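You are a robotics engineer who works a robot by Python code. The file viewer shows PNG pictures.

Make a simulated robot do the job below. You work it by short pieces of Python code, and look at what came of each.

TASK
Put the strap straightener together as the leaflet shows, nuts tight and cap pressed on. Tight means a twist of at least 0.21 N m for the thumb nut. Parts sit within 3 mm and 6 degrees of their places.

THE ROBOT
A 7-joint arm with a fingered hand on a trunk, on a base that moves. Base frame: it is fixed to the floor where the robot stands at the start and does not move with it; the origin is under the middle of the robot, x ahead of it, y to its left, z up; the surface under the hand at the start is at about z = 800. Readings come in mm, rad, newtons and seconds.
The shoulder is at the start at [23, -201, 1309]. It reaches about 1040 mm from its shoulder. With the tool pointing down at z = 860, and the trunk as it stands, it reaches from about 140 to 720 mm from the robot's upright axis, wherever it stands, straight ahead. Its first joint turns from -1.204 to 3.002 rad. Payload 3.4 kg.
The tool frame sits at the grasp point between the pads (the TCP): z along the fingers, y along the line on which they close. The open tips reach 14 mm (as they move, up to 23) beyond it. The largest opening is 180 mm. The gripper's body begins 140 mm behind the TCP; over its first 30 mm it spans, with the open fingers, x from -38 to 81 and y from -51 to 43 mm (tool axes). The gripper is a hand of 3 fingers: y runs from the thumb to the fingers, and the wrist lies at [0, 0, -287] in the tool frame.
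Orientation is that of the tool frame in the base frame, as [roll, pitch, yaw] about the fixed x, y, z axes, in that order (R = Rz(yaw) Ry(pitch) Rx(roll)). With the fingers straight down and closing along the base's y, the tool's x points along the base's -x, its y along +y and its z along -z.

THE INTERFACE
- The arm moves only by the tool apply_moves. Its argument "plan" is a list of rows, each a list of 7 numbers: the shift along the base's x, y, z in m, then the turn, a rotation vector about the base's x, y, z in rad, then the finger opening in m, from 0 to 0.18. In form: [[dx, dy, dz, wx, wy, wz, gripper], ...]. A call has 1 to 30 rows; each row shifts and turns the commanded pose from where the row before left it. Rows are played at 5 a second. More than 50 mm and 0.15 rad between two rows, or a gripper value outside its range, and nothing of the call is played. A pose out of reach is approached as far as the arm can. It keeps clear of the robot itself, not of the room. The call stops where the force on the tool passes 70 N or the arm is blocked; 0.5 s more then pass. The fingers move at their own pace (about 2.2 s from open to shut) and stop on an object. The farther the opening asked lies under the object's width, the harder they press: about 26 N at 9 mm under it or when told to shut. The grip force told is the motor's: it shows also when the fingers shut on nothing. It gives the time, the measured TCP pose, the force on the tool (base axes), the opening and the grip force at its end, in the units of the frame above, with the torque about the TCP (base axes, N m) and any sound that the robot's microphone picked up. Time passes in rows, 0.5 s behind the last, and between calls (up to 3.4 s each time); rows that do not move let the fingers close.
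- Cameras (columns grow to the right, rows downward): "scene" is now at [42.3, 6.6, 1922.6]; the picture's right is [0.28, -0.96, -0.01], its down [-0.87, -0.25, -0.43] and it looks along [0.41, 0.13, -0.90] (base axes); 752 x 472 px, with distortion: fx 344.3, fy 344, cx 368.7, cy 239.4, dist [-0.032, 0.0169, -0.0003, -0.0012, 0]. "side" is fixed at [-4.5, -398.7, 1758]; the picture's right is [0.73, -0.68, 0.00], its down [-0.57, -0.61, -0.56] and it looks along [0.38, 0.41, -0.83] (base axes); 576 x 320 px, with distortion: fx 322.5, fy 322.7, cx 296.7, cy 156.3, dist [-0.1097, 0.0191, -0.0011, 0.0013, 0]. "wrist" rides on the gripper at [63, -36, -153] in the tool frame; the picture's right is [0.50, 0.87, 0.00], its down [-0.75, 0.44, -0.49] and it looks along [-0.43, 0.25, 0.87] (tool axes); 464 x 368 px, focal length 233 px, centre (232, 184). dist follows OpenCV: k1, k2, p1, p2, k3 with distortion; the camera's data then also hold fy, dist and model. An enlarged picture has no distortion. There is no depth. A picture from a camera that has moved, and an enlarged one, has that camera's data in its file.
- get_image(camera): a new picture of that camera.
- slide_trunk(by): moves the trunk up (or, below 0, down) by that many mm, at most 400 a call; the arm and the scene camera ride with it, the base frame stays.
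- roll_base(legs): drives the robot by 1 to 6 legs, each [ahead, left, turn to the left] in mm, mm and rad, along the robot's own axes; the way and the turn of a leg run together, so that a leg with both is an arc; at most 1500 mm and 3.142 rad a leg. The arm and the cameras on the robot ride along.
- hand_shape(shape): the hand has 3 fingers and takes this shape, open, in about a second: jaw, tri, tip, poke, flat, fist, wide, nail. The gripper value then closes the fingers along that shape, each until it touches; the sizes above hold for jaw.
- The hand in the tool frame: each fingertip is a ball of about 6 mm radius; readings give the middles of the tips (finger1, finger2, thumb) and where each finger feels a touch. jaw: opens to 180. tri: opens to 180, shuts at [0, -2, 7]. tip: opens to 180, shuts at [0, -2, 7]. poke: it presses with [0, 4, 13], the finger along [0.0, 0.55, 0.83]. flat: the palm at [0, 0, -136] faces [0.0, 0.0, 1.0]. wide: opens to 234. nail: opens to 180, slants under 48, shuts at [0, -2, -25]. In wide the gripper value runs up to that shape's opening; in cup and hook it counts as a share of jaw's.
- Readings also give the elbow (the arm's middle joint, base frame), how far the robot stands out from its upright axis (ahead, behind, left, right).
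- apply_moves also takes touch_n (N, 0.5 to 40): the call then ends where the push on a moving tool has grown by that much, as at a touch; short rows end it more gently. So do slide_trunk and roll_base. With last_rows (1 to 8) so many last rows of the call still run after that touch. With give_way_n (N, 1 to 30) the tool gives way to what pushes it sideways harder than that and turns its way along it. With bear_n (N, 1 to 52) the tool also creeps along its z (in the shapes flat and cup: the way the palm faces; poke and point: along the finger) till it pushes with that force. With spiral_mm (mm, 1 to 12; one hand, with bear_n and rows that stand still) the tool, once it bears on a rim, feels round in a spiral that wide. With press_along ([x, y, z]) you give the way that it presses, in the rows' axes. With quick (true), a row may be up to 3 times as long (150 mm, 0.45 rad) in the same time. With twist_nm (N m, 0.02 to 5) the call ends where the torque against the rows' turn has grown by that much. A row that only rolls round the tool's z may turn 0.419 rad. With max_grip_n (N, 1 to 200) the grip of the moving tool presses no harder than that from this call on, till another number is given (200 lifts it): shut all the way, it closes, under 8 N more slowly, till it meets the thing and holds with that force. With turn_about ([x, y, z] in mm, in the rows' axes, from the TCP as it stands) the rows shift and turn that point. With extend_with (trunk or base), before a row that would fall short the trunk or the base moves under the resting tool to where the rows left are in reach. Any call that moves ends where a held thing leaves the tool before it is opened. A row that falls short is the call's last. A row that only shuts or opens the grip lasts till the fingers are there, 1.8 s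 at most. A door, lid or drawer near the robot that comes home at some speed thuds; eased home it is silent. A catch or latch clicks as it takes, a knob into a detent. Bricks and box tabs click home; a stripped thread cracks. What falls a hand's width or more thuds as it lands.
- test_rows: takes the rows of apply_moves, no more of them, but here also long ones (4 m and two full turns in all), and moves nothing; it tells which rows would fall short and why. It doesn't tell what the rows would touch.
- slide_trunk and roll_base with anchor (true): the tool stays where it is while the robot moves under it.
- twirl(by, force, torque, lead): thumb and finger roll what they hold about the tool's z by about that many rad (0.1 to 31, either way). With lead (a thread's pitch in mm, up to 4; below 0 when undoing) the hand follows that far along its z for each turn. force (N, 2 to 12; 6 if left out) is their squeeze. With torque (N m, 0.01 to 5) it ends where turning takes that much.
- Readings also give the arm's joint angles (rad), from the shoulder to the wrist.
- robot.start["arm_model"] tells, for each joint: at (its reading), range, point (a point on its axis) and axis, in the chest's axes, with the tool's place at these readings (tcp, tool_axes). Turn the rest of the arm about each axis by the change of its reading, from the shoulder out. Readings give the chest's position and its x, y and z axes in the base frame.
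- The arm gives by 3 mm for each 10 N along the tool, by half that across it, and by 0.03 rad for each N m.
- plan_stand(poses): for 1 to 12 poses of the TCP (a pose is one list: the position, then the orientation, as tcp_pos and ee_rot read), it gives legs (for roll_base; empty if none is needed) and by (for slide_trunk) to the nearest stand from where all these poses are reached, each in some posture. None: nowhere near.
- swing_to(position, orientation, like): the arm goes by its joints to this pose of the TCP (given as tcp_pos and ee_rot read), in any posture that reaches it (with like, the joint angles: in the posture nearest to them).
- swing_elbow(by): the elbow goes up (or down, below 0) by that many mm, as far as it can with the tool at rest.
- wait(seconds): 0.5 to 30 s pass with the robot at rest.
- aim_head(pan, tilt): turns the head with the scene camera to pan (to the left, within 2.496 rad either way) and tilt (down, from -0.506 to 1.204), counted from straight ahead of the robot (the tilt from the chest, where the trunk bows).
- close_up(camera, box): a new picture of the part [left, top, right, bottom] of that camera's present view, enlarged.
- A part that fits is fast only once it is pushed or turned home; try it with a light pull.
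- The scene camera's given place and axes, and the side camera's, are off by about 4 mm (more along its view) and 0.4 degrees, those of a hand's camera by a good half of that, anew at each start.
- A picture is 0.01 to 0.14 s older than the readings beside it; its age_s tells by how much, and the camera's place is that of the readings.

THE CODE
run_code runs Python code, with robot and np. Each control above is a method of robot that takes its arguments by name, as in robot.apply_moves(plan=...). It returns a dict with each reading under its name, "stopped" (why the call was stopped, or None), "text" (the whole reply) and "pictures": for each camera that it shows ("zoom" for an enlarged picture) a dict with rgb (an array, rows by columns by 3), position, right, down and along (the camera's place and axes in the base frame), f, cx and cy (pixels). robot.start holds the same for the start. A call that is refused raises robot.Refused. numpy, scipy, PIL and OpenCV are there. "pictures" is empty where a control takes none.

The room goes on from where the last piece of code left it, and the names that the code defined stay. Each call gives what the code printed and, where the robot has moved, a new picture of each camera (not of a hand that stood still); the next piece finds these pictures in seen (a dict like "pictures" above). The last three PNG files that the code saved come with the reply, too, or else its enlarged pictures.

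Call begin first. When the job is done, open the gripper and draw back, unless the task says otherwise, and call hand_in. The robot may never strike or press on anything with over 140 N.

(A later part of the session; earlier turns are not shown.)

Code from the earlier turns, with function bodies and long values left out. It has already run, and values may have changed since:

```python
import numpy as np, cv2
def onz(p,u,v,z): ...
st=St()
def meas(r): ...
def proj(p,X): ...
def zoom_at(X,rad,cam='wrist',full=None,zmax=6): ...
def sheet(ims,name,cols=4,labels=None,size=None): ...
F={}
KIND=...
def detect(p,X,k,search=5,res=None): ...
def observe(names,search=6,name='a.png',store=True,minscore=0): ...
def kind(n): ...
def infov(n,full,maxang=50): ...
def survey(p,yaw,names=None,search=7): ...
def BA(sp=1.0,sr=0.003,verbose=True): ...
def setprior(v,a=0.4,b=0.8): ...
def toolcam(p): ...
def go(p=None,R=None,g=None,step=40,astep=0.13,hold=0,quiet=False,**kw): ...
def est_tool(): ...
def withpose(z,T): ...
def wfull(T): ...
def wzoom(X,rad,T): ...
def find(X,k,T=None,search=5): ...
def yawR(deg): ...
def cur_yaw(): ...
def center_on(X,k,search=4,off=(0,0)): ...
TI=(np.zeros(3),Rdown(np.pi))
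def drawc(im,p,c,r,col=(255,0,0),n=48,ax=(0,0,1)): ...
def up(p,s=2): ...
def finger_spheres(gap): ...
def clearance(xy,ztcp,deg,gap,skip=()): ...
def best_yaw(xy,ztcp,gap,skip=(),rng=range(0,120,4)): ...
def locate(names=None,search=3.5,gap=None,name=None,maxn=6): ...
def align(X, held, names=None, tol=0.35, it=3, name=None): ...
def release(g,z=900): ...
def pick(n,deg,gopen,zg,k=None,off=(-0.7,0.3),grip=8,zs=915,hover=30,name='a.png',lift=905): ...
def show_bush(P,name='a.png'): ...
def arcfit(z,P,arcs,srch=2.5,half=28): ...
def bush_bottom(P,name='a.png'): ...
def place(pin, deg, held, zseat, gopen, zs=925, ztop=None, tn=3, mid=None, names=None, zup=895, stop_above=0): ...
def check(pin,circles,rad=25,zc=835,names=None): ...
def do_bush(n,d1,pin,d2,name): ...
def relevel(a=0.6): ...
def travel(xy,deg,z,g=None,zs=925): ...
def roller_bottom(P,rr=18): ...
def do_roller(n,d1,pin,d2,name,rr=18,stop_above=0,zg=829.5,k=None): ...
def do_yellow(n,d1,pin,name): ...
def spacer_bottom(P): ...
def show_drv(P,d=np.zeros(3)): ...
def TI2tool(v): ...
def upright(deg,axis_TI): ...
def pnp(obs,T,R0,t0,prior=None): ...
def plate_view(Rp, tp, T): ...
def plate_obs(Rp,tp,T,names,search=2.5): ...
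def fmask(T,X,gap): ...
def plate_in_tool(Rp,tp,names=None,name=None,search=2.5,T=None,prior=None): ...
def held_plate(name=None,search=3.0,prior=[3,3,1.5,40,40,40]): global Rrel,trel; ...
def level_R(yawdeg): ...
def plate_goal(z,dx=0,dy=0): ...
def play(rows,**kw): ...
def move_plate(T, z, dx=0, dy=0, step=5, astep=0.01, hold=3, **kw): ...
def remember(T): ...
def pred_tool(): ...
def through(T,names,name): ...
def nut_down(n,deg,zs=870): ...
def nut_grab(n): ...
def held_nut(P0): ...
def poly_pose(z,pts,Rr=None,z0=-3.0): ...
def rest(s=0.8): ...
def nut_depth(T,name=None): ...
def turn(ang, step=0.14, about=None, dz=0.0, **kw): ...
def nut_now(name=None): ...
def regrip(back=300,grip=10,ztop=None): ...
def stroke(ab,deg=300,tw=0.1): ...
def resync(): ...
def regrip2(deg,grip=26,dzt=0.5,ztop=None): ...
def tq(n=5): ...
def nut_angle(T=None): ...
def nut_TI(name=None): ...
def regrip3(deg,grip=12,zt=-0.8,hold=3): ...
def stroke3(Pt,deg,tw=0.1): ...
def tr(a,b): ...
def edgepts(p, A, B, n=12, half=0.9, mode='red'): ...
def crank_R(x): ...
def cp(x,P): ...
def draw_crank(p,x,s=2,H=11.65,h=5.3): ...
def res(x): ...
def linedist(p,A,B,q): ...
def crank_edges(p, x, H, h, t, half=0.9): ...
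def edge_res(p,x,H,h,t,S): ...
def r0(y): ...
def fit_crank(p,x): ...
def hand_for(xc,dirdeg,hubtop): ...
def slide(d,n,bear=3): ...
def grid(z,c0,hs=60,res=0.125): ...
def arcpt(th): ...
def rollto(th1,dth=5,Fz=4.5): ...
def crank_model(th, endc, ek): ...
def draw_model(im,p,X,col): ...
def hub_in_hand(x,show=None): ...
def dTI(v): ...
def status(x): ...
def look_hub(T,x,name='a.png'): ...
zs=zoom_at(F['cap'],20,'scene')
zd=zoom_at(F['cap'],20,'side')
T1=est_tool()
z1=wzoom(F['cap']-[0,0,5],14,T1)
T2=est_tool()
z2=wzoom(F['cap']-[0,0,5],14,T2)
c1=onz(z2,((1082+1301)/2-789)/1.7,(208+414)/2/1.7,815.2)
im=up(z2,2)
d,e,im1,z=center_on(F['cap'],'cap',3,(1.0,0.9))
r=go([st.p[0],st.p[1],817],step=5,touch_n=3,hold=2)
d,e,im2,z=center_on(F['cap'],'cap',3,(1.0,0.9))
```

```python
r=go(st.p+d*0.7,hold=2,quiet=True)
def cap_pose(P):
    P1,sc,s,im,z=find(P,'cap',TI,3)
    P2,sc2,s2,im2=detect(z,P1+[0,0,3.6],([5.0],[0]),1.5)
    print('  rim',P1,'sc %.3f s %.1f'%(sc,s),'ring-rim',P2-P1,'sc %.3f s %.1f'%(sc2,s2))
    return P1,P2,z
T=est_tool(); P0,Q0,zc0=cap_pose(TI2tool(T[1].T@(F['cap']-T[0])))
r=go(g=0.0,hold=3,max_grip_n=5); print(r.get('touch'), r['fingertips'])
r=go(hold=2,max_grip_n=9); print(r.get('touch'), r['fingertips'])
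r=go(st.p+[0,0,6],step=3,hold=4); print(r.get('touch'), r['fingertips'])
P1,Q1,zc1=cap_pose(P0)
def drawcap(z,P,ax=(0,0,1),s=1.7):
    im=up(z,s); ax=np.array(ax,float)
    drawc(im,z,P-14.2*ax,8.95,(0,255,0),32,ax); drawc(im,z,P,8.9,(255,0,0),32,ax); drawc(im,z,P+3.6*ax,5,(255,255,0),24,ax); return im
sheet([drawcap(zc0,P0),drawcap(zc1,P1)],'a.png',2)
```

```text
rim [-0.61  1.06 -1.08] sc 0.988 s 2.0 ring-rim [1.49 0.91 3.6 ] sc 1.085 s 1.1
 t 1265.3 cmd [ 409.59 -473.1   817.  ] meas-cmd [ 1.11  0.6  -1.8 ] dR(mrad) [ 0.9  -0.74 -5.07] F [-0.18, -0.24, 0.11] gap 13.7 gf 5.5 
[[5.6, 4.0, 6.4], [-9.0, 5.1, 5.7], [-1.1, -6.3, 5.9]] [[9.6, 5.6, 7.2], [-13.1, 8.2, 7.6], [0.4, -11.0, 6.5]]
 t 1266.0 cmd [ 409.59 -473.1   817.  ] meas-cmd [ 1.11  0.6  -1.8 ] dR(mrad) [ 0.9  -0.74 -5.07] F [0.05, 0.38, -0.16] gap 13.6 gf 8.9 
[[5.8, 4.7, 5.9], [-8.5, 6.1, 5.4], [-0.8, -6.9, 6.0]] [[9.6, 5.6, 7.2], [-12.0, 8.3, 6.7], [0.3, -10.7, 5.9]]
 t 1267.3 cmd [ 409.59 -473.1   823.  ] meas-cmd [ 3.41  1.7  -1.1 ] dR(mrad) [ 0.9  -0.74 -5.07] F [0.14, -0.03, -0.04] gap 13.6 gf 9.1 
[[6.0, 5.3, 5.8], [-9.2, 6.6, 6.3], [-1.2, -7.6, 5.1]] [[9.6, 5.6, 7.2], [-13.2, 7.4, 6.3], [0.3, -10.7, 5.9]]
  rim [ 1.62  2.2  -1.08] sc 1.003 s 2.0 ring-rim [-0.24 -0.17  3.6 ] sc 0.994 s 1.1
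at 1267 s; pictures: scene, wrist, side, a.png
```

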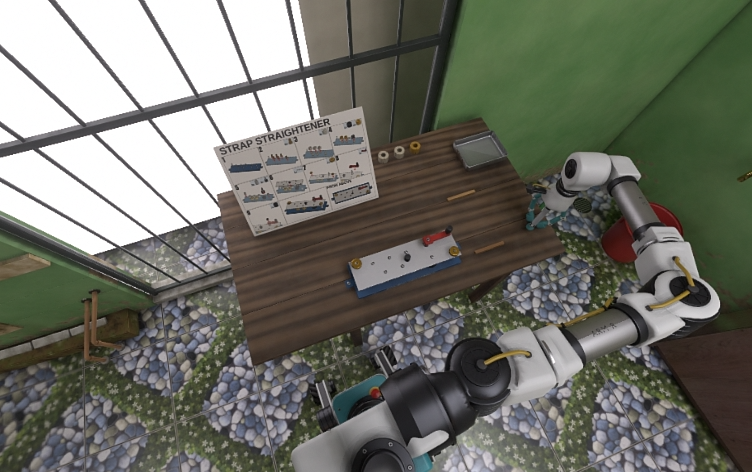

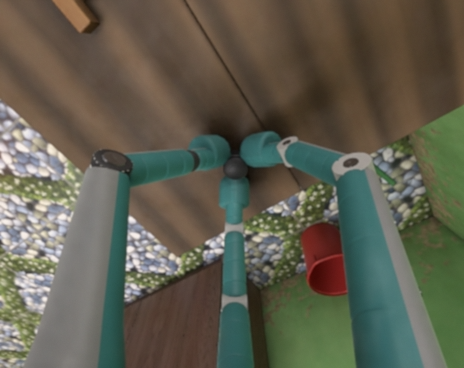

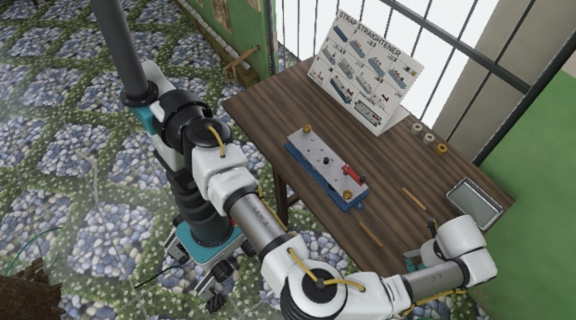

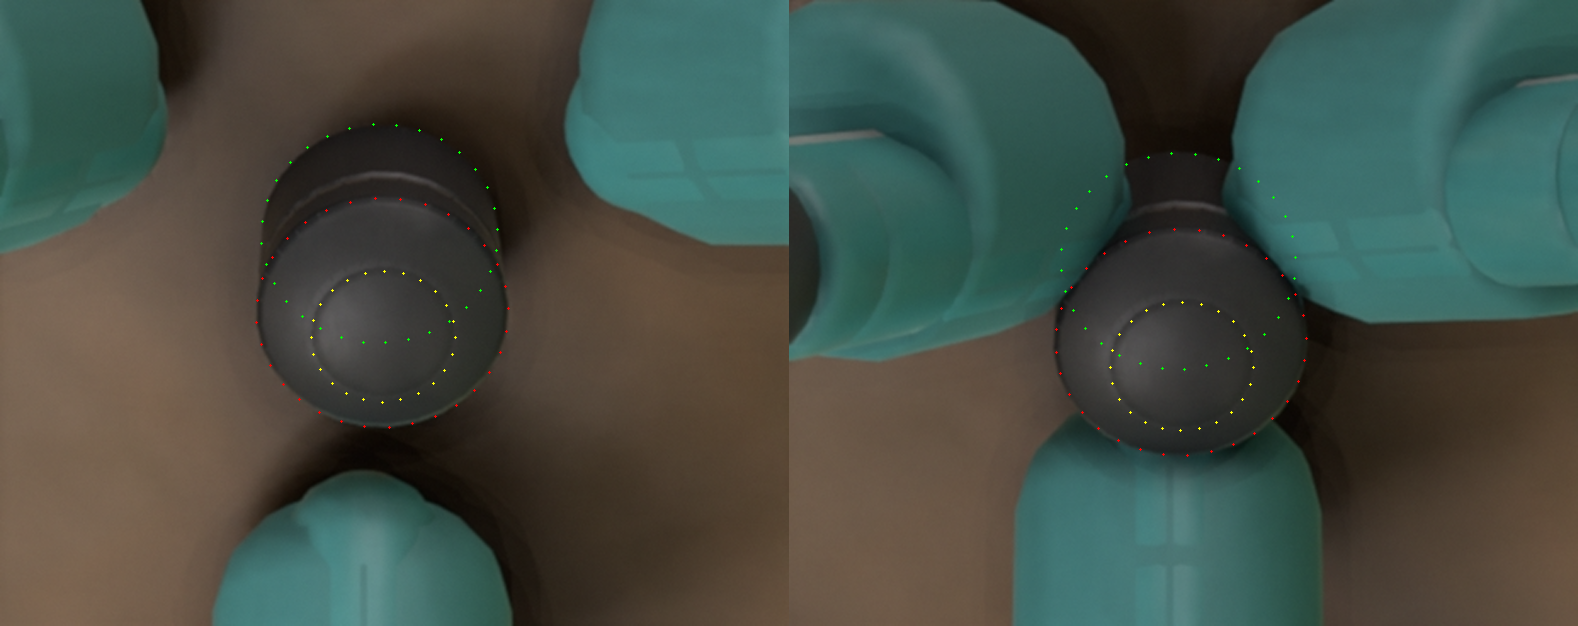

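```python
r=go([425,-440,845],step=8,quiet=True); assert not r['stopped']
r=go([470,-290,845],yawR(234),step=14,astep=0.06,hold=1,quiet=True); assert not r['stopped']
P2,Q2,zc2=cap_pose(P1)
assert np.linalg.norm(P2-P1)<1.5
r=go([470,-280,946],step=12,quiet=True); assert not r['stopped']
off=yawR(234)@TI2tool(np.array([P2[0],P2[1],0]))
r=go([F['Dtip'][0]-off[0]-1.5,F['Dtip'][1]-off[1],946],step=14,hold=3)
P3,Q3,zc3=cap_pose(P2)
T,ims,lab=locate(['K','A3','A2','B2']); remember(T)
zw=wzoom(F['Dtip']+[0,0,10],25,T); im=up(zw,1.7); drawc(im,zw,F['Dtip'],1.93,(255,0,255),16)
sheet([drawcap(zc3,P3),im],'a.png',2)
```

```text
rim [ 1.71  1.75 -1.08] sc 1.006 s 2.1 ring-rim [-0.21 -0.18  3.6 ] sc 1.006 s 0.9
 t 1277.1 cmd [ 482.38 -113.04  946.  ] meas-cmd [ 0.72 -0.26  0.  ] dR(mrad) [-2.67  1.44 -1.48] F [-0.14, 0.01, -0.25] gap 13.4 gf 8.9 
  rim [ 1.49  1.83 -1.08] sc 1.003 s 2.7 ring-rim [-0.31 -0.28  3.6 ] sc 1.006 s 1.2
  locate: shift [-0.1  -0.68 -0.07 -0.27  0.02 -0.16] res {'A3': 0.02, 'B2': 0.02} tool-cmd [ 0.19 -0.78 -0.07]
at 1277 s; pictures: scene, wrist, side, a.png
```

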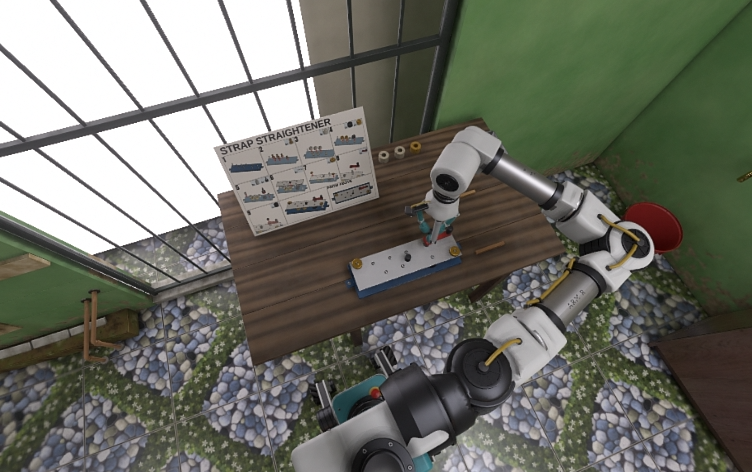

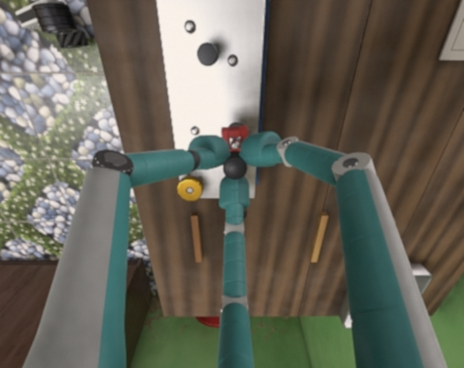

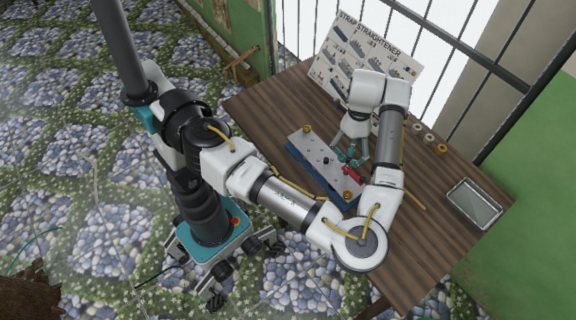

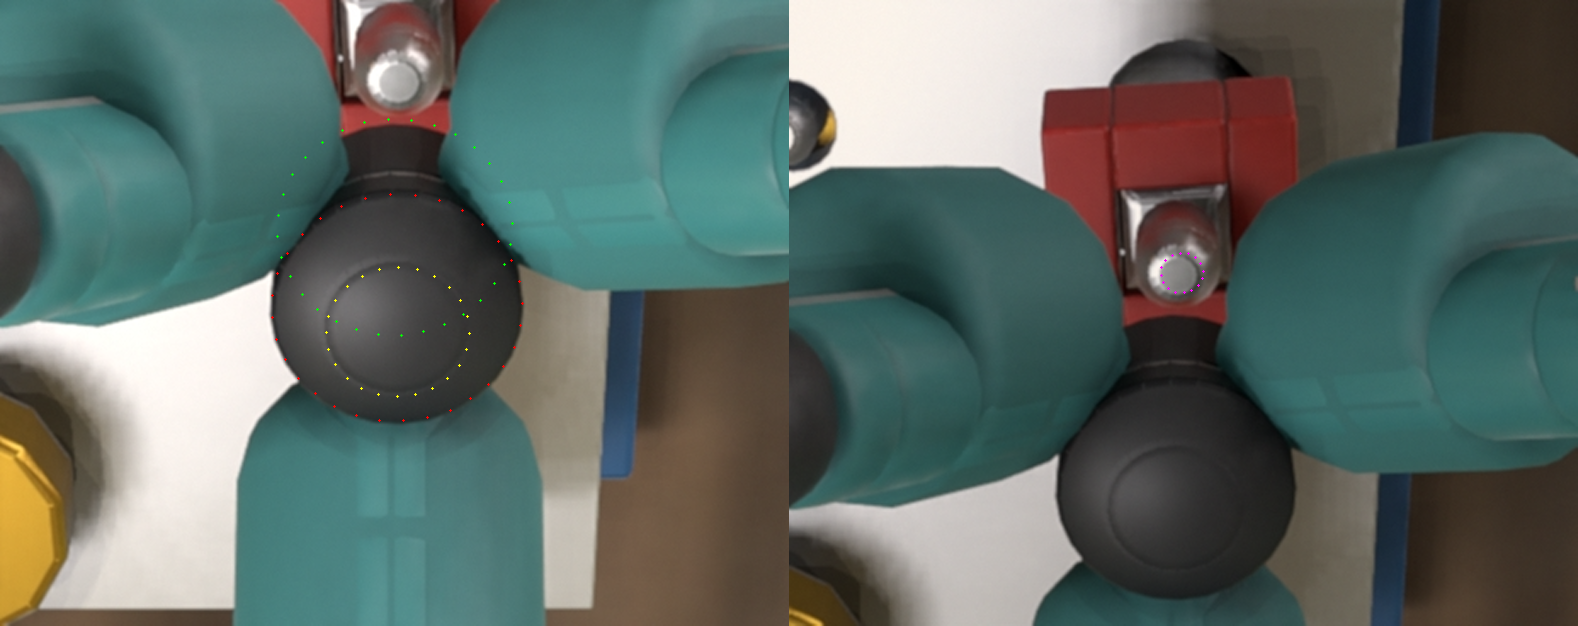

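```python
axc=np.array([-0.0235,-0.034,1]); axc/=np.linalg.norm(axc)
held=P3-14.2*axc; print(held)
Xt=np.array([484.0,-115.45,900.3])
Ru=upright(234,axc)
pt=Xt+[0,0,6]-Ru@TI2tool(held)-st.dp*[1,1,0]
r=go(pt,Ru,step=5,astep=0.02,hold=2,touch_n=2)
T,e=align(Xt,held,['K','A3','A2','B2'],tol=0.35,it=3)
remember(T)
P4,Q4,zc4=cap_pose(P3)
zw=wzoom(Xt+[0,0,3],25,T); im=up(zw,1.7)
a=np.radians(-3.0); c,s=np.cos(a),np.sin(a)
for zz in(887.8,877.8):
    sq=np.array([[Xt[0]+12*(i*c-j*s),Xt[1]+12*(i*s+j*c),zz] for i,j in((1,1),(1,-1),(-1,-1),(-1,1))]); cv2.polylines(im,[(proj(zw,sq)*1.7).astype(np.int32)],True,(0,255,255),1)
sheet([drawcap(zc4,P4,axc),im],'a.png',2)
zs=zoom_at(Xt,30,'scene'); zd=zoom_at(Xt,30,'side'); sheet([zs['rgb'],zd['rgb']],'c.png',2,size=700)
```

```text
[  1.82   2.31 -15.27]
 t 1278.7 cmd [ 483.21 -112.43  921.68] meas-cmd [ 0.69 -1.17  0.52] dR(mrad) [-0.24  2.17 -1.04] F [0.33, 0.06, -0.24] gap 13.1 gf 8.4 
  locate: shift [ 0.44 -0.92  0.14 -0.19 -0.1  -0.38] res {'A3': 0.03, 'B2': 0.02} tool-cmd [ 0.72 -1.39  0.35]
  error [-0.5   0.61 -6.35]
  locate: shift [ 1.26 -0.12  0.   -0.03 -0.32 -0.48] res {'A3': 0.02, 'B2': 0.01} tool-cmd [ 1.49 -0.43  0.05]
  error [-0.78 -0.95 -6.05]
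  locate: shift [ 0.31 -0.61  0.33 -0.03 -0.04 -0.22] res {'A3': 0.04, 'B2': 0.02} tool-cmd [ 1.09 -0.65  0.42]
  error [ 0.41  0.22 -6.42]
  rim [ 1.4   2.03 -1.08] sc 1.000 s 2.4 ring-rim [-0.33 -0.27  3.6 ] sc 1.009 s 1.1
at 1280 s; pictures: scene, wrist, side, a.png, c.png
```

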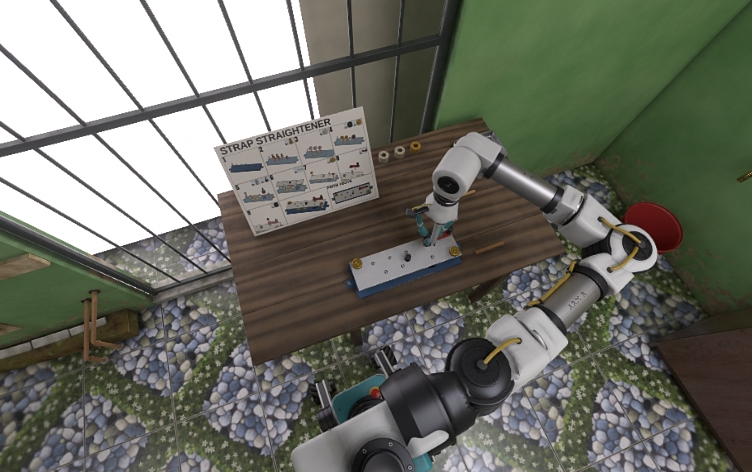

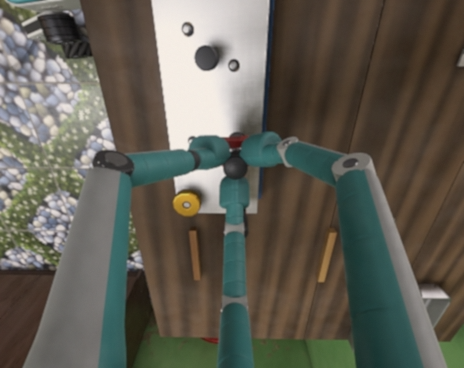

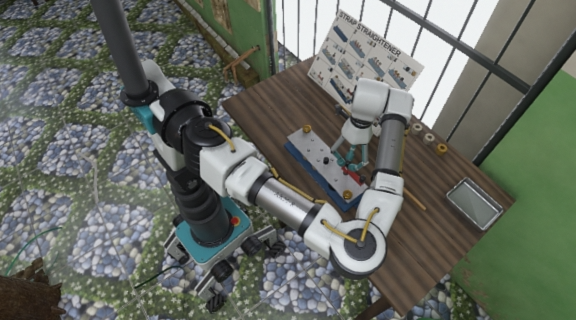

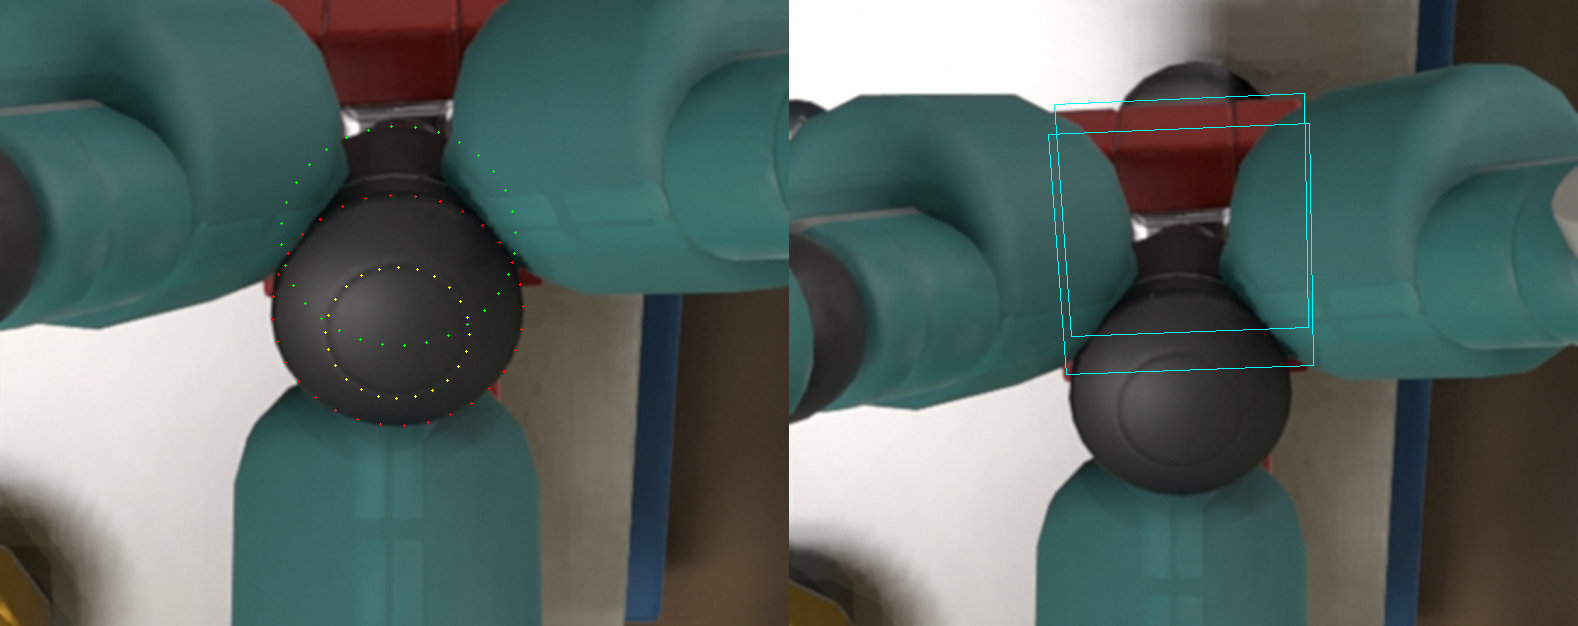

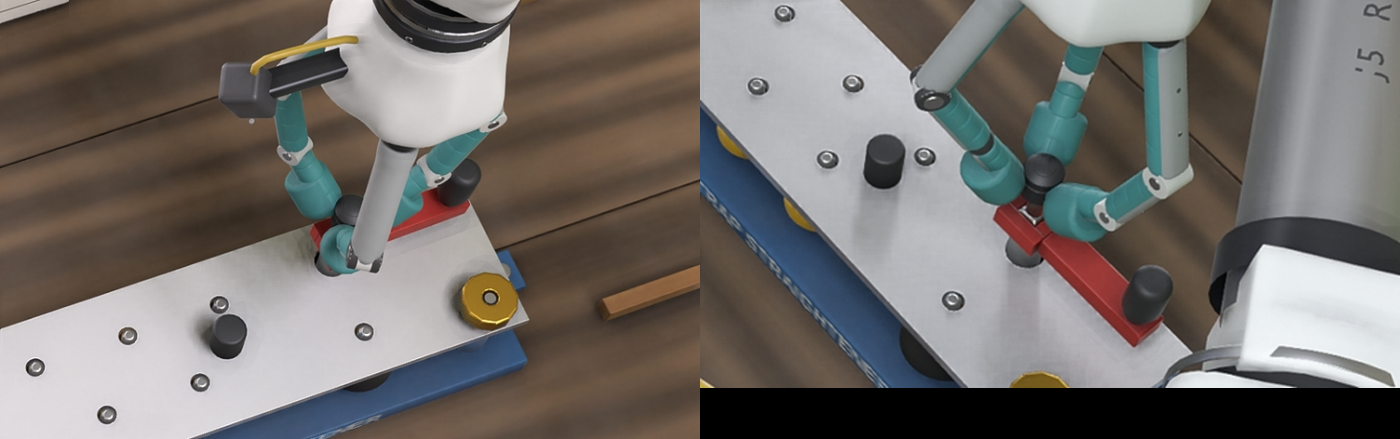

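```python
r=go(st.p+[0.2,-0.2,-4],step=2,touch_n=2.5,quiet=True)
r=go([st.p[0],st.p[1],902.5],step=0.8,touch_n=2.5,hold=2)
r=rest(0.6); print(r.get('touch'),r['fingertips'])
T,ims,lab=locate(['K','A3','A2','B2']); 
P5,Q5,zc5=cap_pose(P4); print('cap bottom',T[0]+T[1]@TI2tool(P5-14.2*axc))
zs=zoom_at(Xt,30,'scene'); zd=zoom_at(Xt,30,'side'); sheet([drawcap(zc5,P5,axc),zd['rgb']],'c.png',2,size=780)
```

```text
t 1285.5 cmd [ 482.14 -112.98  905.3 ] meas-cmd [ 1.66 -1.42  0.  ] dR(mrad) [ 1.37  1.   -1.04] F [-0.33, -0.26, 2.02] gap 12.5 gf 9.6 STOP:stopped in row 21: the force on the tool changed by as much as was asked; the commanded pose now lies on the row's line, as far along as the tool got
  rest t 1286.1 pos [483.7, -114.4, 905.2] F [-0.19, 0.32, 1.27] Tq [-0.03, -0.01, 0.0] gap 12.5 gf 8.8
[[6.3, 4.3, 6.7], [-8.5, 5.8, 6.2], [-0.5, -5.1, 6.6]] [[10.4, 5.7, 7.4], [-12.6, 8.0, 5.7], [0.4, -9.8, 6.8]]
  locate: shift [ 0.72 -0.66 -0.57 -0.34 -0.21 -0.29] res {'A3': 0.03, 'B2': 0.04} tool-cmd [ 1.34 -1.23 -0.61]
  rim [ 1.54  2.13 -1.08] sc 1.006 s 2.0 ring-rim [-0.29 -0.31  3.6 ] sc 1.006 s 1.1
cap bottom [ 484.28 -116.64  889.3 ]
at 1286 s; pictures: scene, wrist, side, c.png
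```

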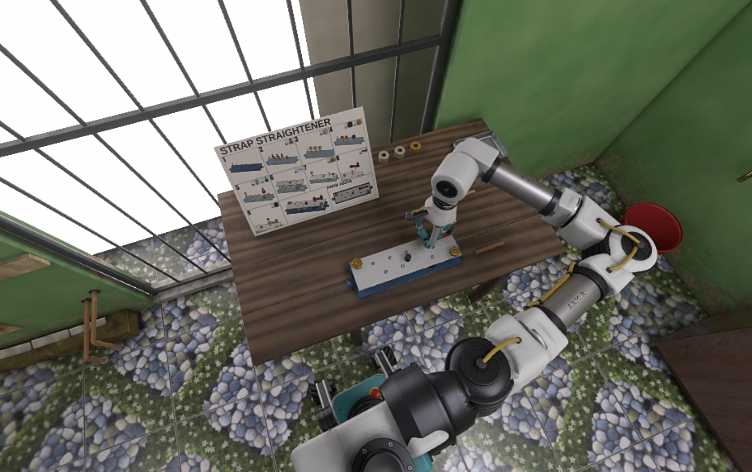

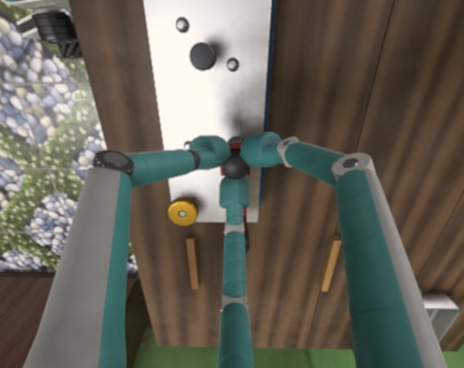

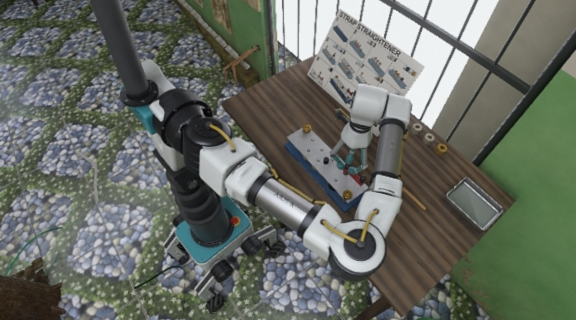

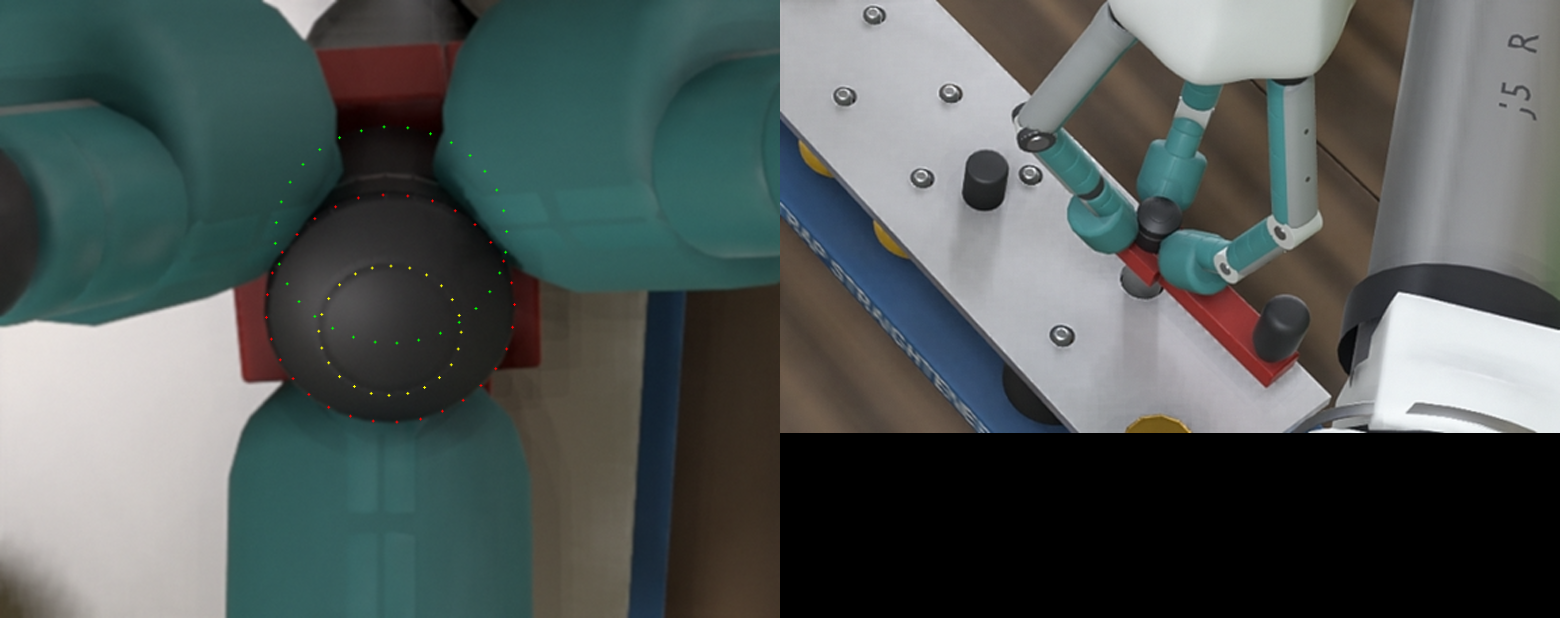

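```python
r=go(g=0.032,hold=3,quiet=True)
r=go(st.p+[0,0,30],step=5,touch_n=3,hold=1)
r=go([st.p[0],st.p[1]-45,st.p[2]+20],yawR(234),step=10,astep=0.03,hold=2,quiet=True)
def cap_height(name=None):
    T,ims,lab=locate(['K','A3','A2','B2'])
    return T
Ta,ims,lab=locate(['K','A3','A2','B2']); za=wzoom(Xt,16,Ta)
r=go([st.p[0],Xt[1]+40,st.p[2]-10],step=12,hold=2,quiet=True)
r=go(g=0.07,hold=2,quiet=True)
Tb,ims,lab=locate(['K','A3','A2','B2','A1','B1']); 
zs0=zoom_at(Xt,16,'scene'); zd0=zoom_at(Xt,16,'side')
zb=wzoom(Xt,16,Tb)
sheet([up(za,1.5),up(zb,1.5),zs0['rgb'],zd0['rgb']],'a.png',2,size=700)
```

```text
['heard: snap']
 t 1289.6 cmd [ 482.14 -112.98  935.3 ] meas-cmd [ 0.56 -0.82 -0.8 ] dR(mrad) [-0.24  2.17 -1.04] F [-0.3, 0.3, 0.5] gap 33.3 gf 0.1 
  locate: shift [ 0.45  0.38 -0.12  0.12 -0.2  -0.15] res {'K': 0.01} tool-cmd [ 1.76  0.17 -0.12]
  locate: shift [-0.09 -0.96 -0.16 -0.37  0.02  0.12] res {'B2': 0.01, 'A2': 0.02} tool-cmd [ 0.82 -1.46 -0.72]
at 1294 s; pictures: scene, wrist, side, a.png
```

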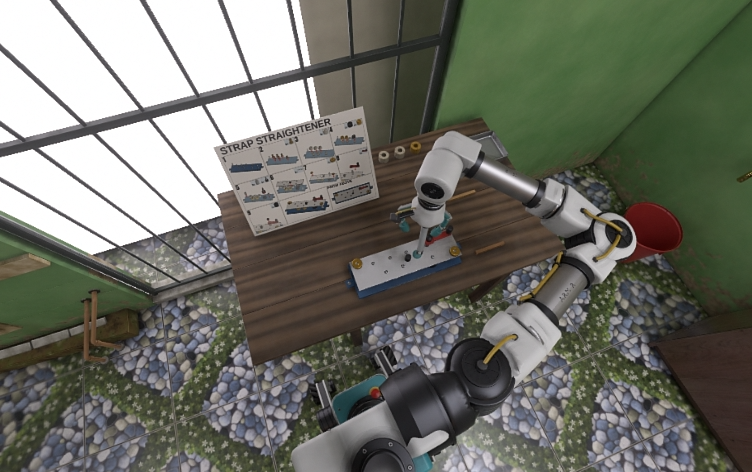

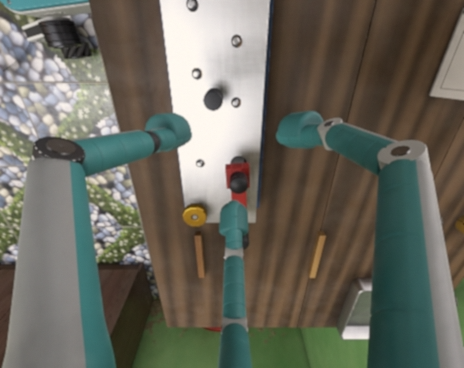

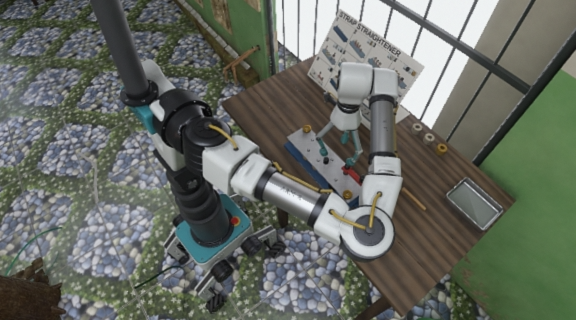

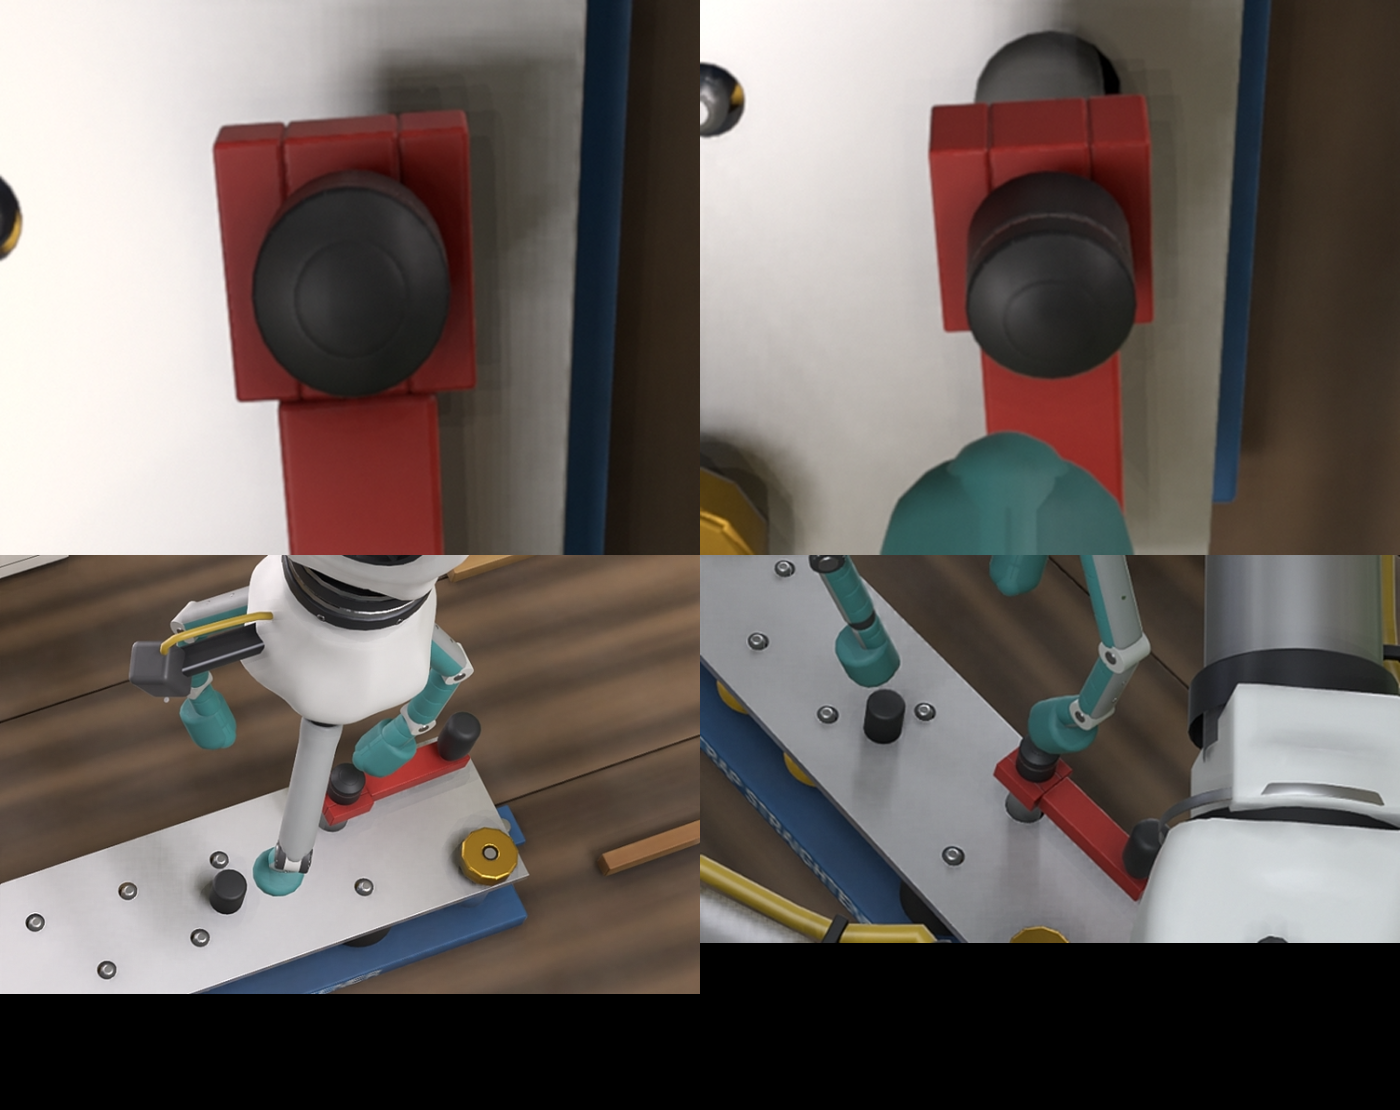

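```python
r=go([Xt[0]-1.2,Xt[1]+1.0,940],g=0.0,step=12,hold=8,max_grip_n=26); print(r['fingertips'])
tips=np.array(r['fingertips']); ct=tips.mean(0); print(ct)
r=go([st.p[0],st.p[1],925],step=5,touch_n=3,hold=1,quiet=True)
T,e=align(np.array([484.0,-115.6,907]),TI2tool(ct),['K','A3','A2','B2'],tol=0.6,it=2)
r=go([st.p[0],st.p[1],912],step=1.0,touch_n=3,hold=2)
r=rest(0.5); print(r.get('touch'),r['fingertips'])
zc=wzoom(np.array([0,0,-12.]),22,TI); zd=zoom_at(Xt,20,'side'); sheet([up(zc,1.5),zd['rgb']],'c.png',2,size=700)
```

```text
t 1297.4 cmd [ 482.8  -114.45  940.  ] meas-cmd [ 2.1  -0.65 -1.1 ] dR(mrad) [-2.55 -0.11 -0.48] F [-0.12, -0.17, -0.13] gap 0.1 gf 25.7 
[[4.3, 3.7, 7.0], [-5.0, 2.7, 7.0], [-0.4, -2.2, 7.6]]
[-0.37  1.4   7.2 ]
  locate: shift [ 0.79 -0.96 -0.02 -0.51 -0.17 -0.12] res {'K': 4.3, 'A3': 0.05, 'B2': 0.05} tool-cmd [ 2.03 -0.82 -0.26]
  error [ -1.74   0.82 -10.54]
  locate: shift [ 0.55 -1.13  0.11 -0.49 -0.09 -0.03] res {'K': 4.33, 'A3': 0.04, 'B2': 0.04} tool-cmd [ 1.84 -1.47 -0.85]
  error [ 0.18  0.64 -9.95]
 t 1300.8 cmd [ 481.06 -113.63  922.4 ] meas-cmd [2.24 0.63 0.  ] dR(mrad) [-2.55 -0.11 -0.48] F [1.2, -0.8, 2.0] gap 0.1 gf 26.3 STOP:stopped in row 6: the force on the tool changed by as much as was asked; the commanded pose now lies on the row's line, as far along as the tool got
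  rest t 1301.3 pos [483.3, -113.0, 922.4] F [0.33, 0.19, 1.09] Tq [0.01, -0.02, 0.02] gap 0.1 gf 26.4
None [[2.5, 4.6, 6.8], [-3.6, 3.8, 7.6], [0.2, -1.3, 4.8]]
at 1301 s; pictures: scene, wrist, side, c.png
```

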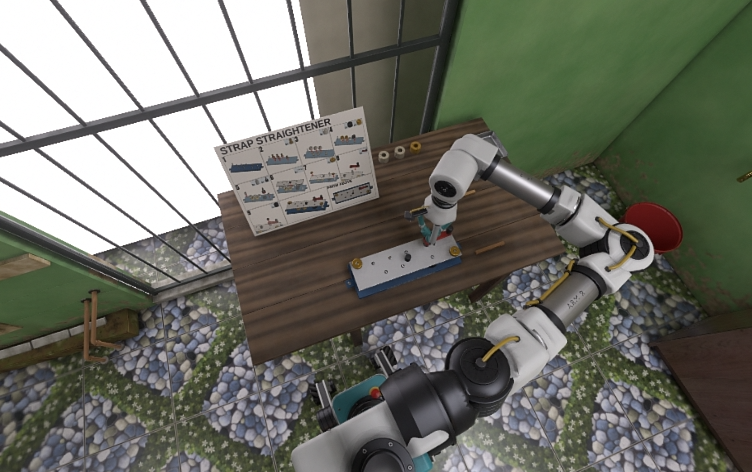

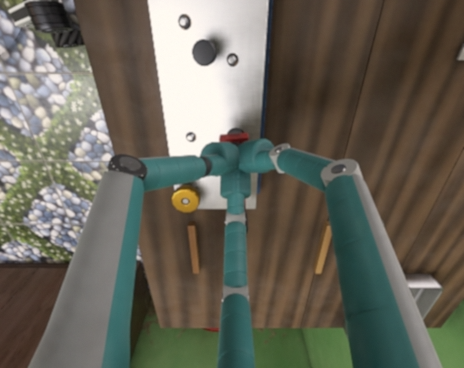

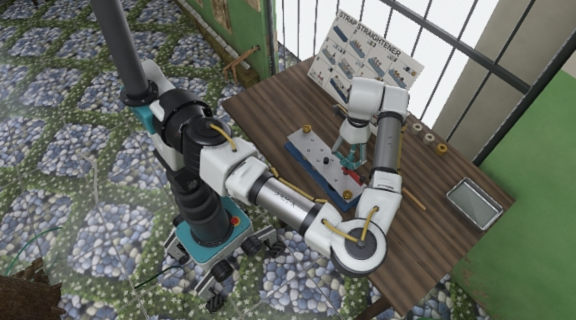

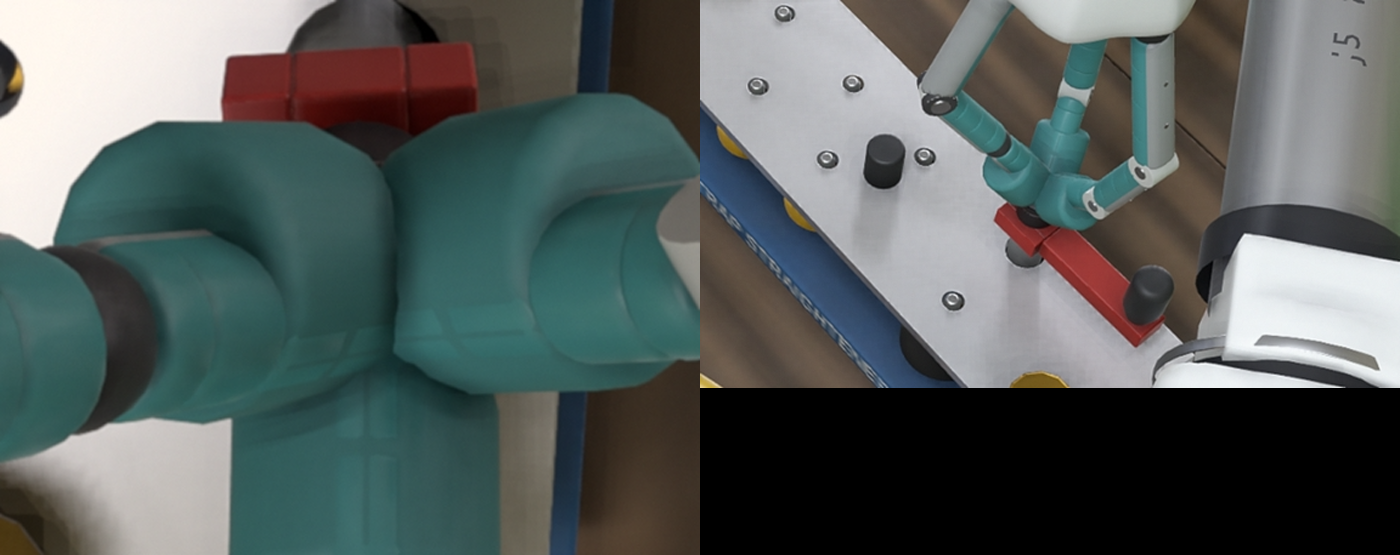

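```python
for i in range(14):
    r=go(st.p+[0,0,-1.0],hold=3,quiet=True)
    f=r.get('mean force') or r['force']
    print('cmd z %.1f meas'%st.p[2],r['tcp_pos'],'F',f,'tips',r['fingertips'],'gap',r['finger_gap'])
    if f[2]>28 or np.hypot(f[0],f[1])>9 or r['stopped']: break
zc=wzoom(np.array([0,0,-12.]),22,TI); zd=zoom_at(Xt,20,'side'); sheet([up(zc,1.5),zd['rgb']],'c.png',2,size=700)
r=go([st.p[0],st.p[1],926],step=2,hold=2)
r=go([st.p[0],st.p[1],915],step=1.0,touch_n=3,hold=2); r=rest(0.5)
r=go([st.p[0],st.p[1],935],step=4,hold=1)
```

```text
cmd z 921.4 meas [483.4, -114.4, 920.4] F [1.28, -0.34, 3.06] tips [[2.5, 4.6, 6.8], [-3.6, 3.8, 7.6], [0.2, -1.3, 4.8]] gap 0.1
cmd z 920.4 meas [483.7, -114.6, 920.3] F [0.8, 0.33, 5.29] tips [[2.5, 4.6, 6.8], [-3.6, 3.8, 7.6], [0.2, -1.3, 4.8]] gap 0.1
cmd z 919.4 meas [483.7, -114.6, 920.3] F [0.32, 0.41, 5.57] tips [[2.5, 4.6, 6.8], [-3.6, 3.8, 7.6], [0.2, -1.3, 4.8]] gap 0.1
cmd z 918.4 meas [483.9, -114.7, 920.2] F [0.35, 0.37, 7.84] tips [[2.5, 4.6, 6.8], [-3.6, 3.8, 7.6], [0.2, -1.3, 4.8]] gap 0.1
cmd z 917.4 meas [483.6, -114.5, 920.1] F [0.76, -0.16, 10.07] tips [[2.5, 4.6, 6.8], [-3.6, 3.8, 7.6], [0.2, -1.3, 4.8]] gap 0.1
cmd z 916.4 meas [483.9, -114.6, 920.1] F [0.05, 0.09, 12.27] tips [[2.5, 4.6, 6.8], [-3.6, 3.8, 7.6], [0.2, -1.3, 4.8]] gap 0.1
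cmd z 915.4 meas [484.3, -114.5, 920.1] F [0.41, 0.12, 14.55] tips [[2.5, 4.6, 6.8], [-3.6, 3.8, 7.6], [-0.1, -0.7, 6.2]] gap 0.1
cmd z 914.4 meas [484.2, -114.4, 920.0] F [0.56, -0.7, 16.99] tips [[2.5, 4.6, 6.8], [-3.6, 3.8, 7.6], [-0.1, -0.7, 6.2]] gap 0.1
cmd z 913.4 meas [484.2, -114.4, 920.0] F [1.02, -1.03, 16.97] tips [[2.5, 4.6, 6.8], [-3.6, 3.8, 7.6], [-0.1, -0.7, 6.2]] gap 0.1
cmd z 912.4 meas [484.2, -114.2, 919.8] F [0.78, -1.15, 21.05] tips [[2.5, 4.6, 6.8], [-3.6, 3.8, 7.6], [-0.1, -0.7, 6.2]] gap 0.1
cmd z 911.4 meas [484.2, -114.2, 919.8] F [0.71, -1.27, 21.83] tips [[2.5, 4.6, 6.8], [-3.6, 3.8, 7.6], [-0.1, -0.7, 6.2]] gap 0.1
cmd z 910.4 meas [484.3, -114.1, 919.6] F [0.86, -1.23, 25.38] tips [[2.7, 4.6, 5.9], [-4.7, 4.4, 6.6], [-0.1, -0.7, 6.2]] gap 0.1
cmd z 909.4 meas [484.8, -113.6, 920.0] F [0.94, -1.94, 27.65] tips [[2.7, 4.6, 5.9], [-5.3, 3.2, 6.3], [-0.1, -0.7, 6.2]] gap 0.1
cmd z 908.4 meas [484.8, -113.6, 920.0] F [1.23, -2.35, 27.62] tips [[2.7, 4.6, 5.9], [-5.3, 3.2, 6.3], [-0.1, -0.7, 6.2]] gap 0.1
 t 1316.2 cmd [ 481.06 -113.63  926.  ] meas-cmd [ 2.74 -0.57  0.9 ] dR(mrad) [-1.75 -0.7  -0.48] F [-0.08, -0.08, 0.1] gap 0.1 gf 25.9 
 t 1318.3 cmd [ 481.06 -113.63  920.7 ] meas-cmd [ 1.84 -1.77  0.  ] dR(mrad) [-1.75 -0.7  -0.48] F [-0.1, 0.1, 2.0] gap 0.1 gf 25.8 STOP:stopped in row 8: the force on the tool changed by as much as was asked; the commanded pose now lies on the row's line, as far along as the tool got
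  rest t 1318.8 pos [482.9, -115.4, 920.7] F [-0.17, 0.28, 1.31] Tq [-0.01, -0.04, 0.01] gap 0.1 gf 25.8
 t 1320.0 cmd [ 481.06 -113.63  935.  ] meas-cmd [ 2.14 -0.77  0.5 ] dR(mrad) [-1.75 -0.7  -0.48] F [0.4, 0.1, 0.4] gap 0.1 gf 26.0
at 1320 s; pictures: scene, wrist, side, c.png
```

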